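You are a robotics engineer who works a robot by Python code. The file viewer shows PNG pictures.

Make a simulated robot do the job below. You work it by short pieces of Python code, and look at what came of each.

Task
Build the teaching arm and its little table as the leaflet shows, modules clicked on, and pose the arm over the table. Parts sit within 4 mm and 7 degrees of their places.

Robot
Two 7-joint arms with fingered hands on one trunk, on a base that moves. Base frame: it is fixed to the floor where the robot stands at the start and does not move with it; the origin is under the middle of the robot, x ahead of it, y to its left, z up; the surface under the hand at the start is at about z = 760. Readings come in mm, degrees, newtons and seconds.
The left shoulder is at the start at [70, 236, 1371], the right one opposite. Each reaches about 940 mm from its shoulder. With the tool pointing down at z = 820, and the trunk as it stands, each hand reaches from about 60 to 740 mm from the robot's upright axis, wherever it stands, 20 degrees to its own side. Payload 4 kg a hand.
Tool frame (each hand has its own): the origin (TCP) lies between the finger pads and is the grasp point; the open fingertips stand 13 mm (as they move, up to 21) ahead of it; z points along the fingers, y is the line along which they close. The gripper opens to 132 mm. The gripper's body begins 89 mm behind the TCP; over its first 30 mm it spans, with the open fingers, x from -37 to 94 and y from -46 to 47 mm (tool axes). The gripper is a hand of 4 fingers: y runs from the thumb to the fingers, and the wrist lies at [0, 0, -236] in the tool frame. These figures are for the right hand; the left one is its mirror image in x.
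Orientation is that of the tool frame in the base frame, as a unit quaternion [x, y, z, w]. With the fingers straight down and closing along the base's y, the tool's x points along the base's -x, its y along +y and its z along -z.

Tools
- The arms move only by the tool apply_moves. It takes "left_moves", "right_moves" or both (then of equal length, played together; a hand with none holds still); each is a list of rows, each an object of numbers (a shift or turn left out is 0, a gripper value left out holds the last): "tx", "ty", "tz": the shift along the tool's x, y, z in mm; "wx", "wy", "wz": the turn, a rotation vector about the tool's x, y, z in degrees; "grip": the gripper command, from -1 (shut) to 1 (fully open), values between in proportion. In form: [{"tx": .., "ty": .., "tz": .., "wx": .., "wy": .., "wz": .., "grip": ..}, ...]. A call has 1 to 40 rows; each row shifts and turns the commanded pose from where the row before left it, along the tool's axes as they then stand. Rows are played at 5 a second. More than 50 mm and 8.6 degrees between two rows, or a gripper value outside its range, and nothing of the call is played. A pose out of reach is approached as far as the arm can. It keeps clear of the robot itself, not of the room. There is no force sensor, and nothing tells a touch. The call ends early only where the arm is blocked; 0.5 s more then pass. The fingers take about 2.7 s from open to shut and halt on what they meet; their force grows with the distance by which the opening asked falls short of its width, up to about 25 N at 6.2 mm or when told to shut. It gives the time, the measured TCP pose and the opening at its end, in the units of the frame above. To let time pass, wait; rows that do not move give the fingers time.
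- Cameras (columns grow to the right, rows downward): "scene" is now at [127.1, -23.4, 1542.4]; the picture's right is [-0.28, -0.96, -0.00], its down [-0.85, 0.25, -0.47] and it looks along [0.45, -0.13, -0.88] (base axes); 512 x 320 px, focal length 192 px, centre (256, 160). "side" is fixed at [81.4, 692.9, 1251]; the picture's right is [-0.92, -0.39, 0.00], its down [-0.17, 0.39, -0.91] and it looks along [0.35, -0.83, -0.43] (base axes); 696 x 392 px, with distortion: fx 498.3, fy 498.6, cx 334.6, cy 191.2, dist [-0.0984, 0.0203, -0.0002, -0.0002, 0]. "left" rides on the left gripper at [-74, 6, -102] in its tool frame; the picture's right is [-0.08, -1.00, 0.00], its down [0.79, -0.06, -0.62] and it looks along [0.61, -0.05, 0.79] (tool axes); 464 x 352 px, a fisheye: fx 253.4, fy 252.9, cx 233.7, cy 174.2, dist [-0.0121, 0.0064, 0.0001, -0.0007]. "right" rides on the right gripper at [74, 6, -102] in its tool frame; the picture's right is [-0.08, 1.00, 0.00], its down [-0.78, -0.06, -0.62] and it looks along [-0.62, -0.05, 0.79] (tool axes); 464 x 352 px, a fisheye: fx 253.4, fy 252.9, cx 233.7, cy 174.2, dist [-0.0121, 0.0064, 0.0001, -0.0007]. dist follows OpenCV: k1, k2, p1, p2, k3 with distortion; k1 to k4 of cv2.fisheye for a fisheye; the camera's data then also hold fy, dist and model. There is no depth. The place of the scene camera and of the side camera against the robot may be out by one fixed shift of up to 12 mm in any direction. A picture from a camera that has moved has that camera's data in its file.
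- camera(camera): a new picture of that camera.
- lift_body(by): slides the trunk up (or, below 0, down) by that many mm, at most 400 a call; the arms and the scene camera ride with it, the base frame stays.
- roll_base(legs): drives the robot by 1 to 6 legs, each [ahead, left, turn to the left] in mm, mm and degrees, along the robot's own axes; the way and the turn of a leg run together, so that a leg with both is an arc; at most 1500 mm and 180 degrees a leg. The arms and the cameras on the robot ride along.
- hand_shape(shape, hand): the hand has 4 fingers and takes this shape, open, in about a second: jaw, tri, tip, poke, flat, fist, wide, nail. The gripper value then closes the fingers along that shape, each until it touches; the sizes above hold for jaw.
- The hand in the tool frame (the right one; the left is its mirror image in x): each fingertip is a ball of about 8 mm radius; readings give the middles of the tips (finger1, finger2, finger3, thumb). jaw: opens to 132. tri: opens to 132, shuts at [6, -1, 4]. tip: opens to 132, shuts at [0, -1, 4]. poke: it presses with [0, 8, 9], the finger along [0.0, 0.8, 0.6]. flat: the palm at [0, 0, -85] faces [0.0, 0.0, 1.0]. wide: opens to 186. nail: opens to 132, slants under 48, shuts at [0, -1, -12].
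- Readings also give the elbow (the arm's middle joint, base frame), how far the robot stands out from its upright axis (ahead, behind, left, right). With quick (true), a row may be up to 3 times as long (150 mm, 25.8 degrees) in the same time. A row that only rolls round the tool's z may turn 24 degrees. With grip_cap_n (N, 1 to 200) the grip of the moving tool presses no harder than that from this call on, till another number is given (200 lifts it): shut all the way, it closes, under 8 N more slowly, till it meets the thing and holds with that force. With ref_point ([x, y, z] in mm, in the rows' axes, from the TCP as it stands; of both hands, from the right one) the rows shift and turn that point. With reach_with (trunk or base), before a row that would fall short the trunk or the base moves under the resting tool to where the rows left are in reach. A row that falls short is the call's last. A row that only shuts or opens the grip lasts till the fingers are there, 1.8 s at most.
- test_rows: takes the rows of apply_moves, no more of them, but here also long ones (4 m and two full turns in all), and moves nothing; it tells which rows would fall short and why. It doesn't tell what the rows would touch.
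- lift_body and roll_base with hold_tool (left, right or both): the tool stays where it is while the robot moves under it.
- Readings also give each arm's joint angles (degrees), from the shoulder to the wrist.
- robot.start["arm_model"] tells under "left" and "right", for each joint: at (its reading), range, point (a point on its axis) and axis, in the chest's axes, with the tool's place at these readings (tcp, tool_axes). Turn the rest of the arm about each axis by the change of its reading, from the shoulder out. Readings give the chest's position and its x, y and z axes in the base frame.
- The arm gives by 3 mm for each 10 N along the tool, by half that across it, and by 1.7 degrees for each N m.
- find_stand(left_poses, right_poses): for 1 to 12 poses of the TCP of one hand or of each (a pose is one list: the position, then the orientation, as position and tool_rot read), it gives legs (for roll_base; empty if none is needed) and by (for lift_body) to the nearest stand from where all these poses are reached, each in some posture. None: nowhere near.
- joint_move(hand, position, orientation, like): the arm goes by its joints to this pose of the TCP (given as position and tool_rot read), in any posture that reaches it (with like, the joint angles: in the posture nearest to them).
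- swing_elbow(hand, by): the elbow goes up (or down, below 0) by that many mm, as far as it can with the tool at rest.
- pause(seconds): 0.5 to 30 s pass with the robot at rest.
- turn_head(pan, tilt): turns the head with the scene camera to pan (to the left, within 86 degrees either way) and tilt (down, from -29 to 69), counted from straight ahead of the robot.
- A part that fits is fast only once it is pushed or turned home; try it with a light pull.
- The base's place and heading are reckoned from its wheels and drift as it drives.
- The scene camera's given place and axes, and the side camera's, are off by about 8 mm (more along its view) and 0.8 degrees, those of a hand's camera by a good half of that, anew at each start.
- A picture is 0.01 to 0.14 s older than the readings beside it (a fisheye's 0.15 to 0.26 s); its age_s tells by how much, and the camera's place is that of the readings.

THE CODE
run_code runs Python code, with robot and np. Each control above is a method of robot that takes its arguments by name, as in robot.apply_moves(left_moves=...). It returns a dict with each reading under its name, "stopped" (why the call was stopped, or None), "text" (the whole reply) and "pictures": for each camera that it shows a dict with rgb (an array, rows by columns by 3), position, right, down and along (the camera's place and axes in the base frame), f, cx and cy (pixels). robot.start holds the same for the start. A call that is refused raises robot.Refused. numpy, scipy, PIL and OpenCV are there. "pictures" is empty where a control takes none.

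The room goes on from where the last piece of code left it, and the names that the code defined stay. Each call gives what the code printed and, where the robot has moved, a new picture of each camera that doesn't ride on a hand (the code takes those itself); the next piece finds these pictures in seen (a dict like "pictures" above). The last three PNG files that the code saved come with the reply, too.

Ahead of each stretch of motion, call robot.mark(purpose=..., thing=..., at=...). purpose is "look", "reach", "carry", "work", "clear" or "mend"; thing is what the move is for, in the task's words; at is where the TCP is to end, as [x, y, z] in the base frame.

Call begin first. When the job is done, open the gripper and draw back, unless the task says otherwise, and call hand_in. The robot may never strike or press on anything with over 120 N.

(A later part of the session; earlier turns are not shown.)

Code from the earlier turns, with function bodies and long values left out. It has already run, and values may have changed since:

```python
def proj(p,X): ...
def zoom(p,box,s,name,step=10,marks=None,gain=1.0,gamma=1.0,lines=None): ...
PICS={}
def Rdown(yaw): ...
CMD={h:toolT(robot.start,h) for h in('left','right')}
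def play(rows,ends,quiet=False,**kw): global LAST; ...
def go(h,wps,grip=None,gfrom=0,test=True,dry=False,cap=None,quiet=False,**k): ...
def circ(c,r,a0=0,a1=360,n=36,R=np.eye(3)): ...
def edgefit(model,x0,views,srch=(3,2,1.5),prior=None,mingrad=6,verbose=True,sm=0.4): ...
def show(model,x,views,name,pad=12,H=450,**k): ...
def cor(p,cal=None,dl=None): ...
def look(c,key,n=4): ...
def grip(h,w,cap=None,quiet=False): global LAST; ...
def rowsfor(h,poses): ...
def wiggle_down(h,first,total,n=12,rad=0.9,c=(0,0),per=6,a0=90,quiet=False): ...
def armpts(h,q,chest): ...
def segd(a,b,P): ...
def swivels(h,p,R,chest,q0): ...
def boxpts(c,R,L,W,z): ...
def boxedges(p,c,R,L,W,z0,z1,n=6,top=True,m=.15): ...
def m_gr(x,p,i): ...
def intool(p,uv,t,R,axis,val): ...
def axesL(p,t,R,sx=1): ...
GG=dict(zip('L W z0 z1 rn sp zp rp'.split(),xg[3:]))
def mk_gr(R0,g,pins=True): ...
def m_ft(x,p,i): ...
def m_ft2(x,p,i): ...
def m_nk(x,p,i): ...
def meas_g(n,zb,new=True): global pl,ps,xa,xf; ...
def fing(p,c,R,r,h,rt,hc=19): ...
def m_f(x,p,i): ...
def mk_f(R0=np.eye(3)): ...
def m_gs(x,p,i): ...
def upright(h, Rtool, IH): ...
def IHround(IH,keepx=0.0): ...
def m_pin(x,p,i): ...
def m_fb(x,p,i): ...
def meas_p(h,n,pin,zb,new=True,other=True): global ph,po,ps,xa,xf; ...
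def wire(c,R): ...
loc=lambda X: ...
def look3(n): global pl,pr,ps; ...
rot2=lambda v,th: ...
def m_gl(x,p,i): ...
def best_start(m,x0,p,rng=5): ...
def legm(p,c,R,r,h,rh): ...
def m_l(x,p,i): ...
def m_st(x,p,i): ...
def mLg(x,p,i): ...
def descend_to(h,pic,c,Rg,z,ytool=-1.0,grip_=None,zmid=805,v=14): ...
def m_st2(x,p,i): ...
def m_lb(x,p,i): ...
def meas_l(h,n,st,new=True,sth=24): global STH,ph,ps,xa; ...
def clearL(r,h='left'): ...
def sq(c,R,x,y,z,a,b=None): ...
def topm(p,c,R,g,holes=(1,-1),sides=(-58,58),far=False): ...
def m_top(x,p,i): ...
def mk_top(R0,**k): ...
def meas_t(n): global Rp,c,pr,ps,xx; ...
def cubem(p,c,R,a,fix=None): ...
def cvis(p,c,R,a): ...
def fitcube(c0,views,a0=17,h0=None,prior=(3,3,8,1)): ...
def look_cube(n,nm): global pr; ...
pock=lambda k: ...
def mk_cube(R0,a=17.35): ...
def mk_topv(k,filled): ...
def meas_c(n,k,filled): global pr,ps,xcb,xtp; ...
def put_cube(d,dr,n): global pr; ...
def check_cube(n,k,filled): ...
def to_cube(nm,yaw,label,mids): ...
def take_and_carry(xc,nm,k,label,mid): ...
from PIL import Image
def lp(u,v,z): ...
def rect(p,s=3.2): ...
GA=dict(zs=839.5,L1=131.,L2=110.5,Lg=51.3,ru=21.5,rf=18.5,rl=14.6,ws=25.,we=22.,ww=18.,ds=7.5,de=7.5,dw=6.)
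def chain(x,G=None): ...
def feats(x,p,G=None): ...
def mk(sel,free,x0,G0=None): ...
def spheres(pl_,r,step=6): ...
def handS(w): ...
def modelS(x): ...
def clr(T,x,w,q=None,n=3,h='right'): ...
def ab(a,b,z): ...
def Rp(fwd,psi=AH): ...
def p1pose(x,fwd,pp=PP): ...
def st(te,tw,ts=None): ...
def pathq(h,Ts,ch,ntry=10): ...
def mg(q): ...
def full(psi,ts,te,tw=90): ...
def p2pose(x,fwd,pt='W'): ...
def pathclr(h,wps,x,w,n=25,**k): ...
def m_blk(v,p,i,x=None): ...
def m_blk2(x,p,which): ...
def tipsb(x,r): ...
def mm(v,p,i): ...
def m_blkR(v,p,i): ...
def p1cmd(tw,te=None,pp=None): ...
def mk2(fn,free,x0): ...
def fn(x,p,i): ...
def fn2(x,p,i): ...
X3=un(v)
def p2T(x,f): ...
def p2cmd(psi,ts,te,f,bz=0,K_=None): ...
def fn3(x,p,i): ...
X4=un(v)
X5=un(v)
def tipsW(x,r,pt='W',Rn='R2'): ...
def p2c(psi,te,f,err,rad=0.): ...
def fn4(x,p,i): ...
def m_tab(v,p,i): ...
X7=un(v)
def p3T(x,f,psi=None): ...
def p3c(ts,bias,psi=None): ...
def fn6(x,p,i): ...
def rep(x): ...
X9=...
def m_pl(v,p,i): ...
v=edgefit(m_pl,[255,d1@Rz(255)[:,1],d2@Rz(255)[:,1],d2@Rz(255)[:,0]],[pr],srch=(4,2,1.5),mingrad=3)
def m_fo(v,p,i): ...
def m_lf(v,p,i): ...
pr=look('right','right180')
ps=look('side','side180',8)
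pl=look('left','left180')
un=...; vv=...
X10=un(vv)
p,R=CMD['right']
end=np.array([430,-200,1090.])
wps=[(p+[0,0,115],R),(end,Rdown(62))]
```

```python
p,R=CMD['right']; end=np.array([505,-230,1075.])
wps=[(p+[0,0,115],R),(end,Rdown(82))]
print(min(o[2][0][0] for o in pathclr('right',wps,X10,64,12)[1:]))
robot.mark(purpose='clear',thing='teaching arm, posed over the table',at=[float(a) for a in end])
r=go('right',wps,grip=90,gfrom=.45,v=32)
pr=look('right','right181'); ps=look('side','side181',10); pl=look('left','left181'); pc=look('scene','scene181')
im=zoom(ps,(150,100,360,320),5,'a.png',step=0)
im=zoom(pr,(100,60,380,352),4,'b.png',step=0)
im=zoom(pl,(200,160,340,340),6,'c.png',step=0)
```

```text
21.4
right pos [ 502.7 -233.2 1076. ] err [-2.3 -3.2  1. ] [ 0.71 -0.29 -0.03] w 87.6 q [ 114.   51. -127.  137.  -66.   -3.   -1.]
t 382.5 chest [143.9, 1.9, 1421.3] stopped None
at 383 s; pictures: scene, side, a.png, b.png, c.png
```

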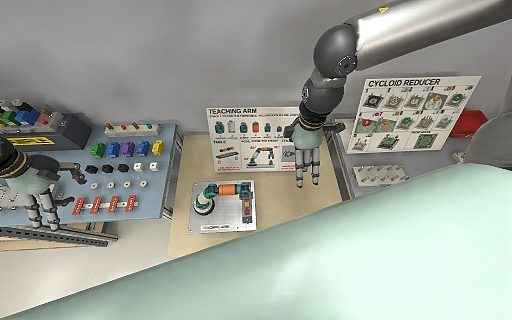

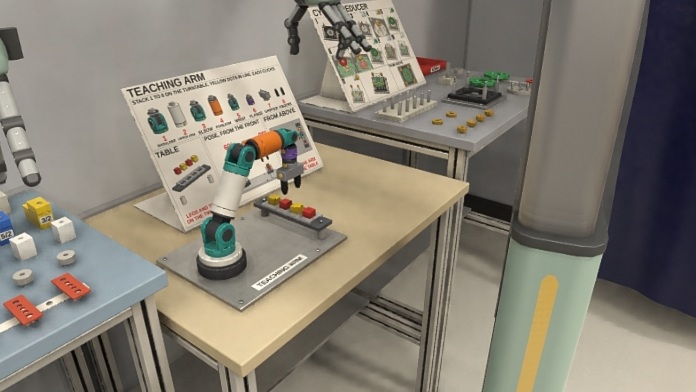

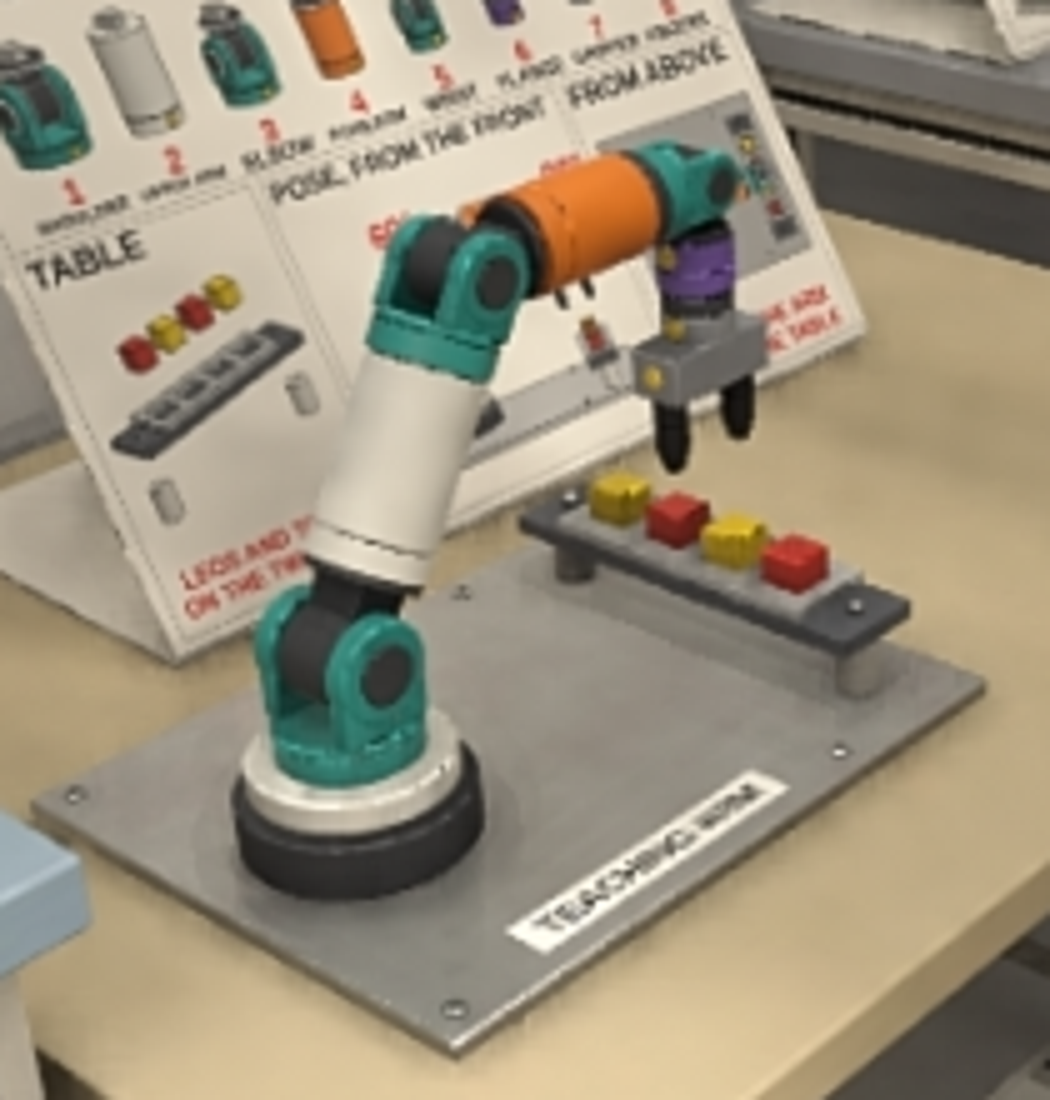

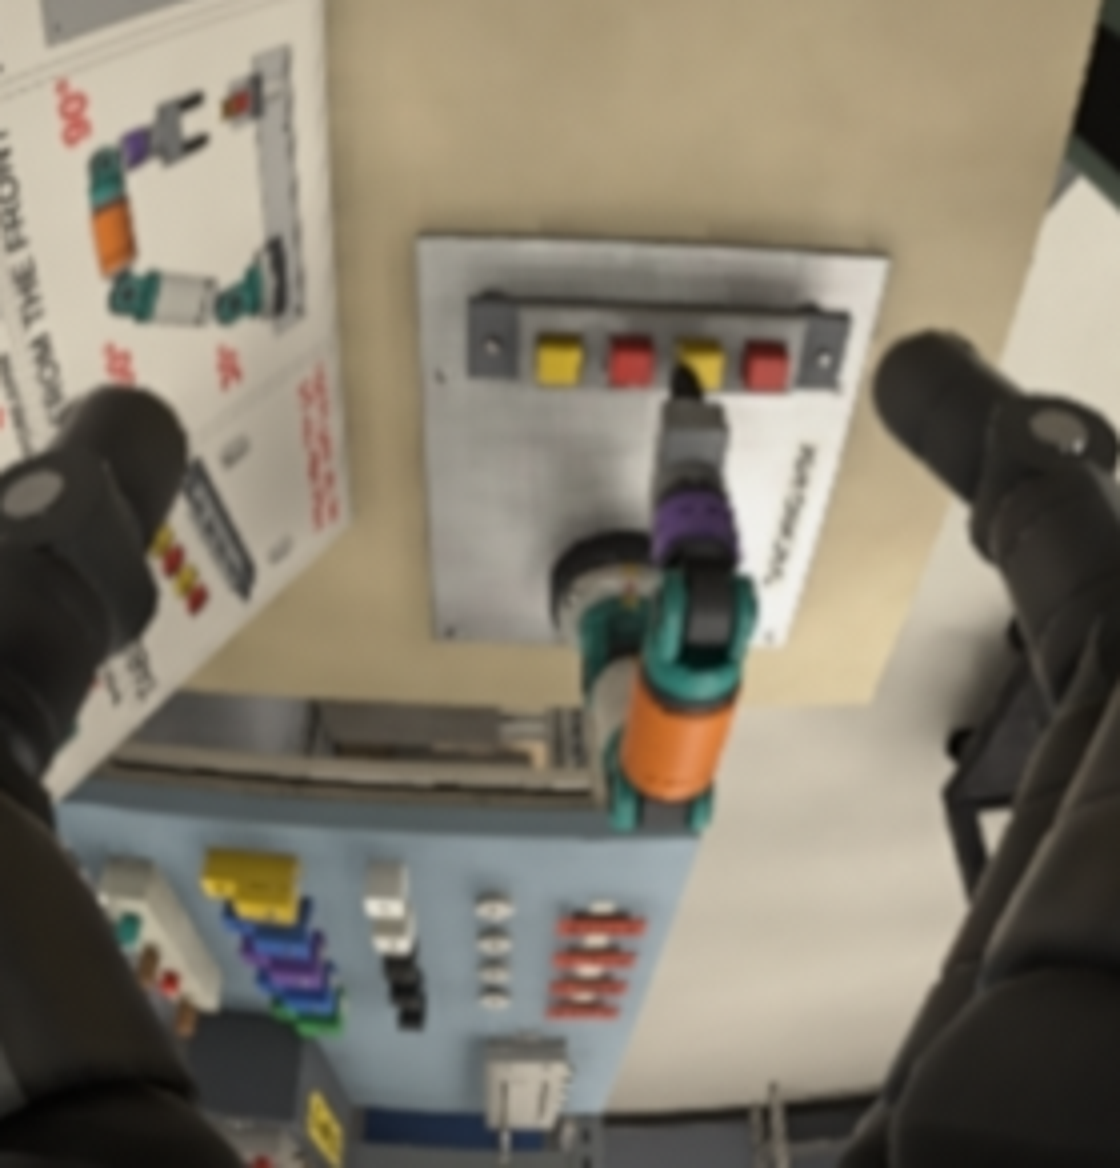

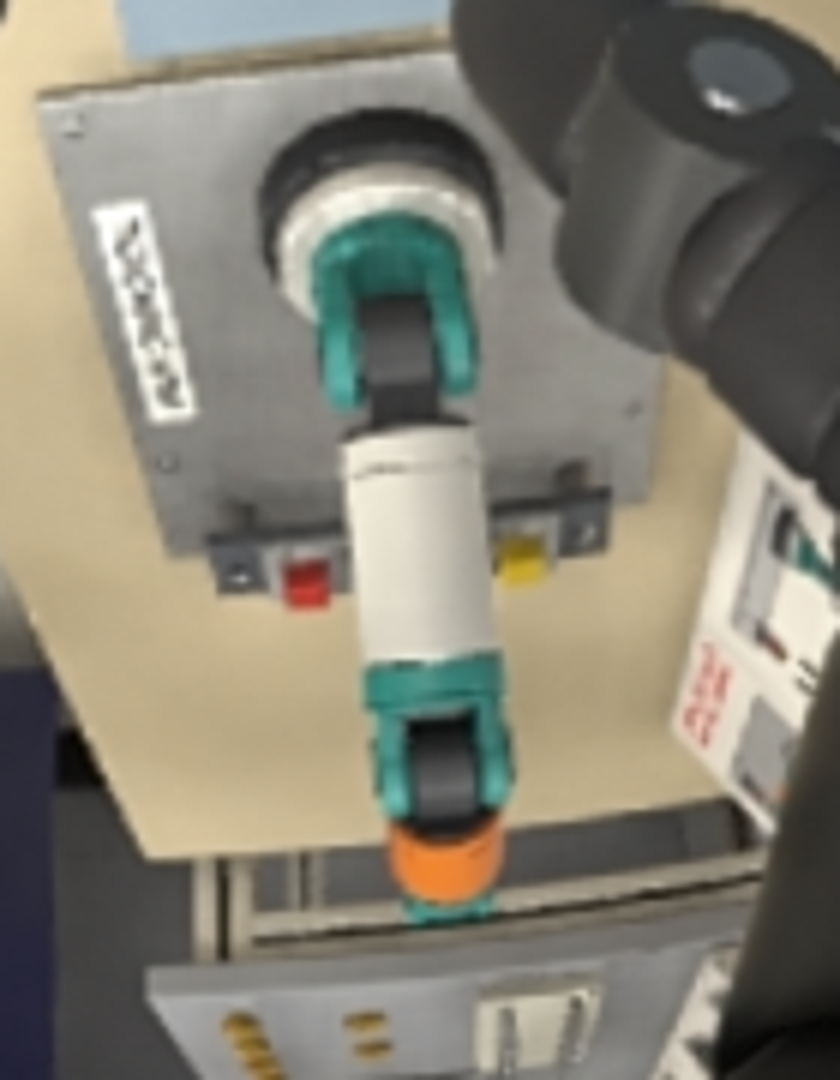

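```python
def fn7(x,p,i,G=None):
    F=feats(x,p,G); c=chain(x,G)
    if i==0: return F['ds']+F['de']+F['dw']+F['up']+F['fo']+F['fl']+F['fi']+boxedges(p,c['G'],c['R5'],GG['L'],GG['W'],GG['z0'],GG['z1'],top=True)
    if i==1: return F['up']
    return F['fo']+F['fl']+m_blk2(x,p,['v2','v3'])
m,v0,un=mk2(fn7,['psi','ts','te','tw','r1','r2'],X10); vv=edgefit(m,v0,[ps,pl,pr],prior=[3,3,3,3,3,3],srch=(2,1.5,1.2)); XF=un(vv); rep(XF)
vv=edgefit(m,vv,[ps,pl],prior=[3,3,3,3,3,3],srch=(1.5,1.2)); rep(un(vv))
def mG(v,p,i):
    G=dict(GA); G.update(zs=v[0],L1=v[1],L2=v[2],Lg=v[3]); x=XF.copy(); x[3:6]=v[4:7]; return fn7(x,p,i,G)
g0=[GA['zs'],GA['L1'],GA['L2'],GA['Lg']]+list(XF[3:6]); print(np.round(g0,2))
edgefit(mG,g0,[ps],prior=[4]*7,srch=(2,1.5,1.2))
im=show(lambda v,p,i:fn7(XF,p,0 if i==0 else 2)+[circ(np.r_[pock(k)[:2],815],6) for k in range(4)],vv,[ps,pr],'a.png',H=850,pad=14)
im=zoom(ps,(262,120,322,200),12,'b.png',step=0,gain=1.3)
im=zoom(PICS['side163'],(160,0,220,110),9,'c.png',step=0,gain=1.3)
```

```text
[255.19  29.56  60.7   89.4   -1.04  -0.43] med res px 0.21 n 187
angles [255.19  29.56  60.7   89.4   -1.04  -0.43] W-stC along,across 0.5 -0.7 tip -1.5 -1.4 845.5
[255.05  29.46  60.67  90.5   -1.91  -0.14] med res px 0.19 n 153
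angles [255.05  29.46  60.67  90.5   -1.91  -0.14] W-stC along,across 0.1 -0.5 tip -3.5 0.7 845.9
[837.43 132.53 113.19  48.76  29.56  60.7   89.4 ]
[837.47 132.47 114.02  49.19  29.48  60.8   89.72] med res px 0.19 n 132
at 383 s; pictures: a.png, b.png, c.png
```

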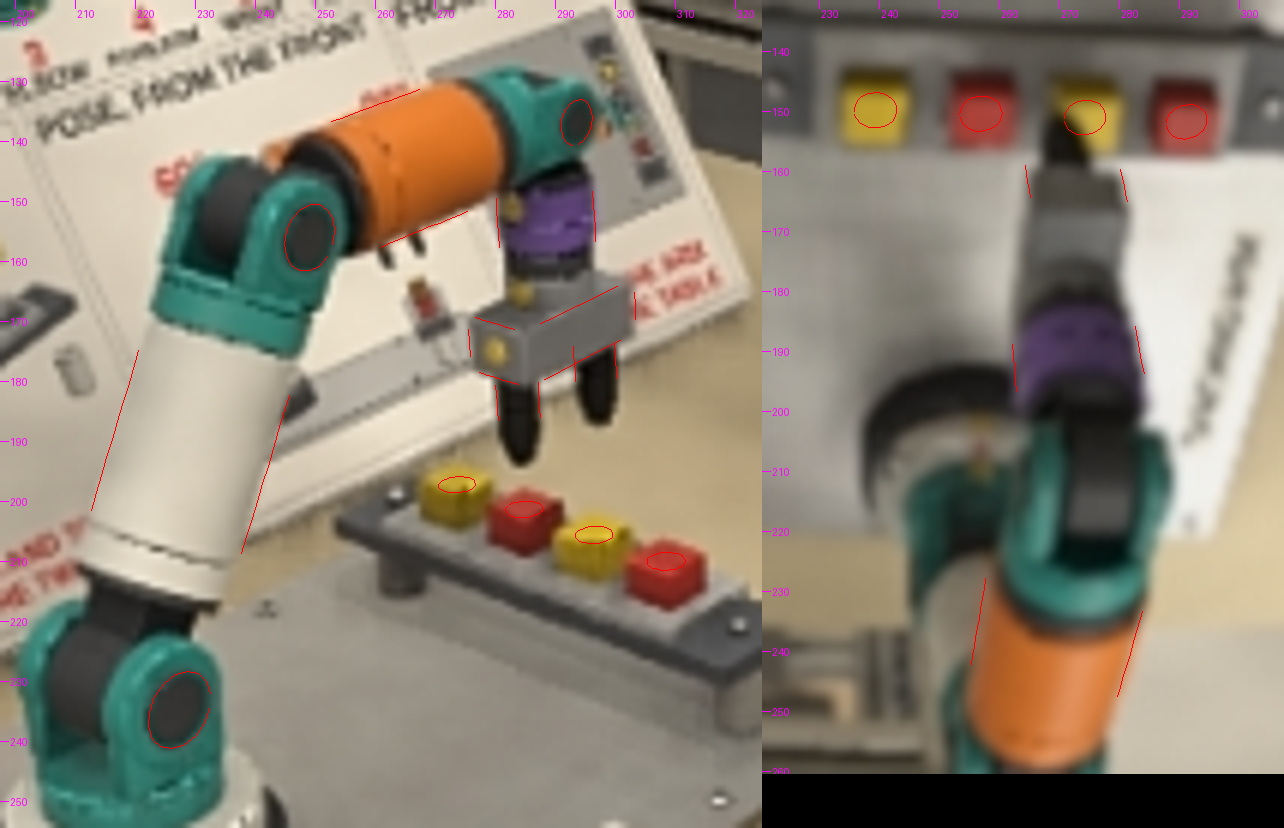

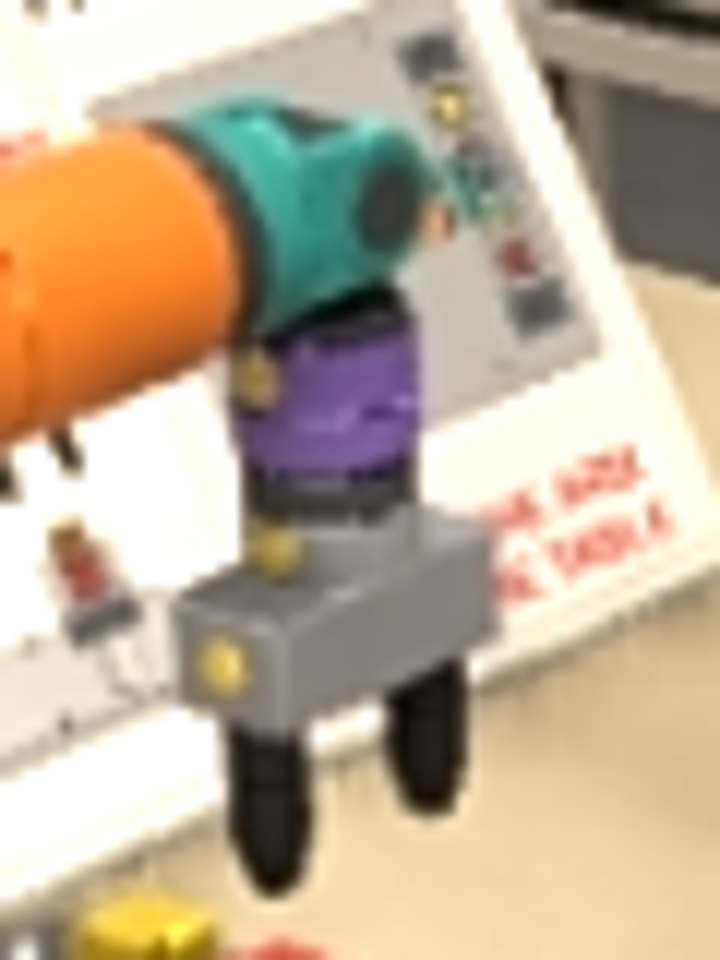

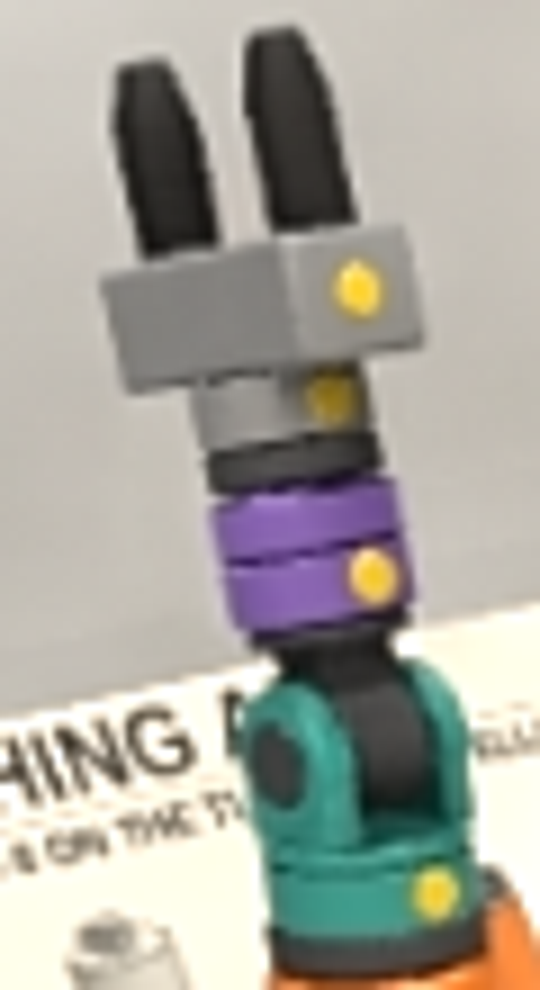

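```python
def lens(key,x,feat):
    p=cor(PICS[key])
    def mg_(v,p,i):
        G=dict(GA); G.update(L2=v[0],Lg=v[1]); xx=x.copy(); xx[4:6]=v[2:4]; F=feats(xx,p,G); return sum([F[k] for k in feat],[])
    print(key,end=' '); edgefit(mg_,[GA['L2'],GA['Lg'],x[4],x[5]],[p],prior=[4]*4,srch=(2,1.5,1.2))
lens('side169',X3,['dw','fo','fl','fi','bl']); lens('side171',X4,['fo','fl','fi','bl']); lens('side172',X5,['fo','fl','fi','bl']); lens('side174',X7,['dw','fo','fl','fi','bl']); lens('side181',XF,['dw','fo','fl','fi','bl'])
def ends(x,p):
    c=chain(x); o=[]
    for s in(1,-1): o.append(circ(c['G']+c['R5']@[s*GG['sp']/2,0,58.2],3.2,0,360,16,c['R5']))
    o+=[circ(c['E']+c['R2'][:,2]*z,19,0,360,40,c['R2']) for z in(24,79.5,85.5)]
    return o
ims=[]
for key,x in(('side169',X3),('side171',X4),('side172',X5),('side181',XF)):
    p=cor(PICS[key]); L=[proj(p,a) for a,b in ends(x,p)]; A=np.vstack(L); lo=A.min(0)-8; hi=A.max(0)+8
    ims.append(zoom(p,(lo[0],lo[1],lo[0]+125,lo[1]+85),7,None,lines=L,step=0,gain=1.25))
Image.fromarray(np.vstack([np.hstack([np.array(i) for i in ims[:2]]),np.hstack([np.array(i) for i in ims[2:]])])).save('a.png')
```

```text
side169 [113.32  49.57  17.32  89.77] med res px 0.11 n 79
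side171 [113.62  49.47  49.82  90.28] med res px 0.11 n 61
side172 [113.6   48.17  57.31  89.57] med res px 0.11 n 62
side174 [112.83  48.28  59.66  90.13] med res px 0.16 n 71
side181 [113.62  48.46  60.6   89.66] med res px 0.19 n 74
at 383 s; pictures: a.png
```

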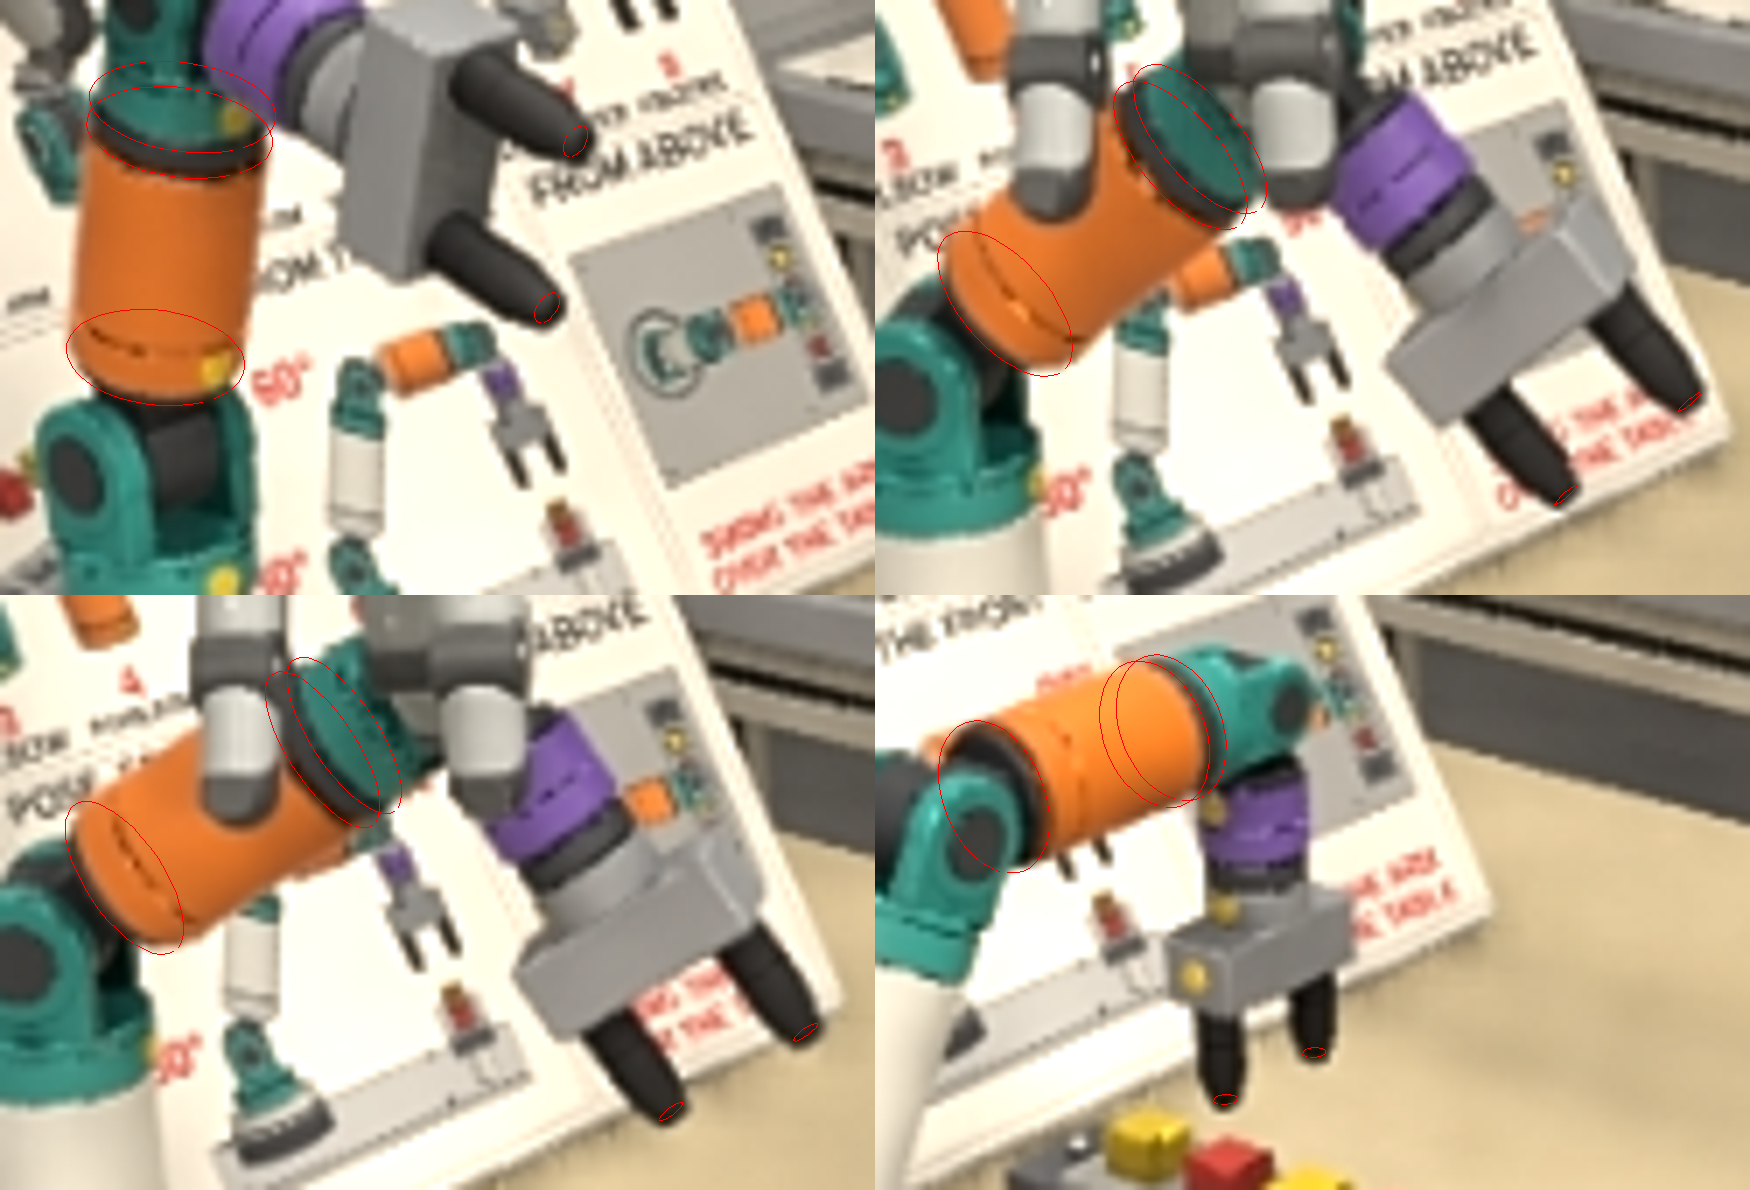

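Request:
hand_in()

```text
Handed in.
```

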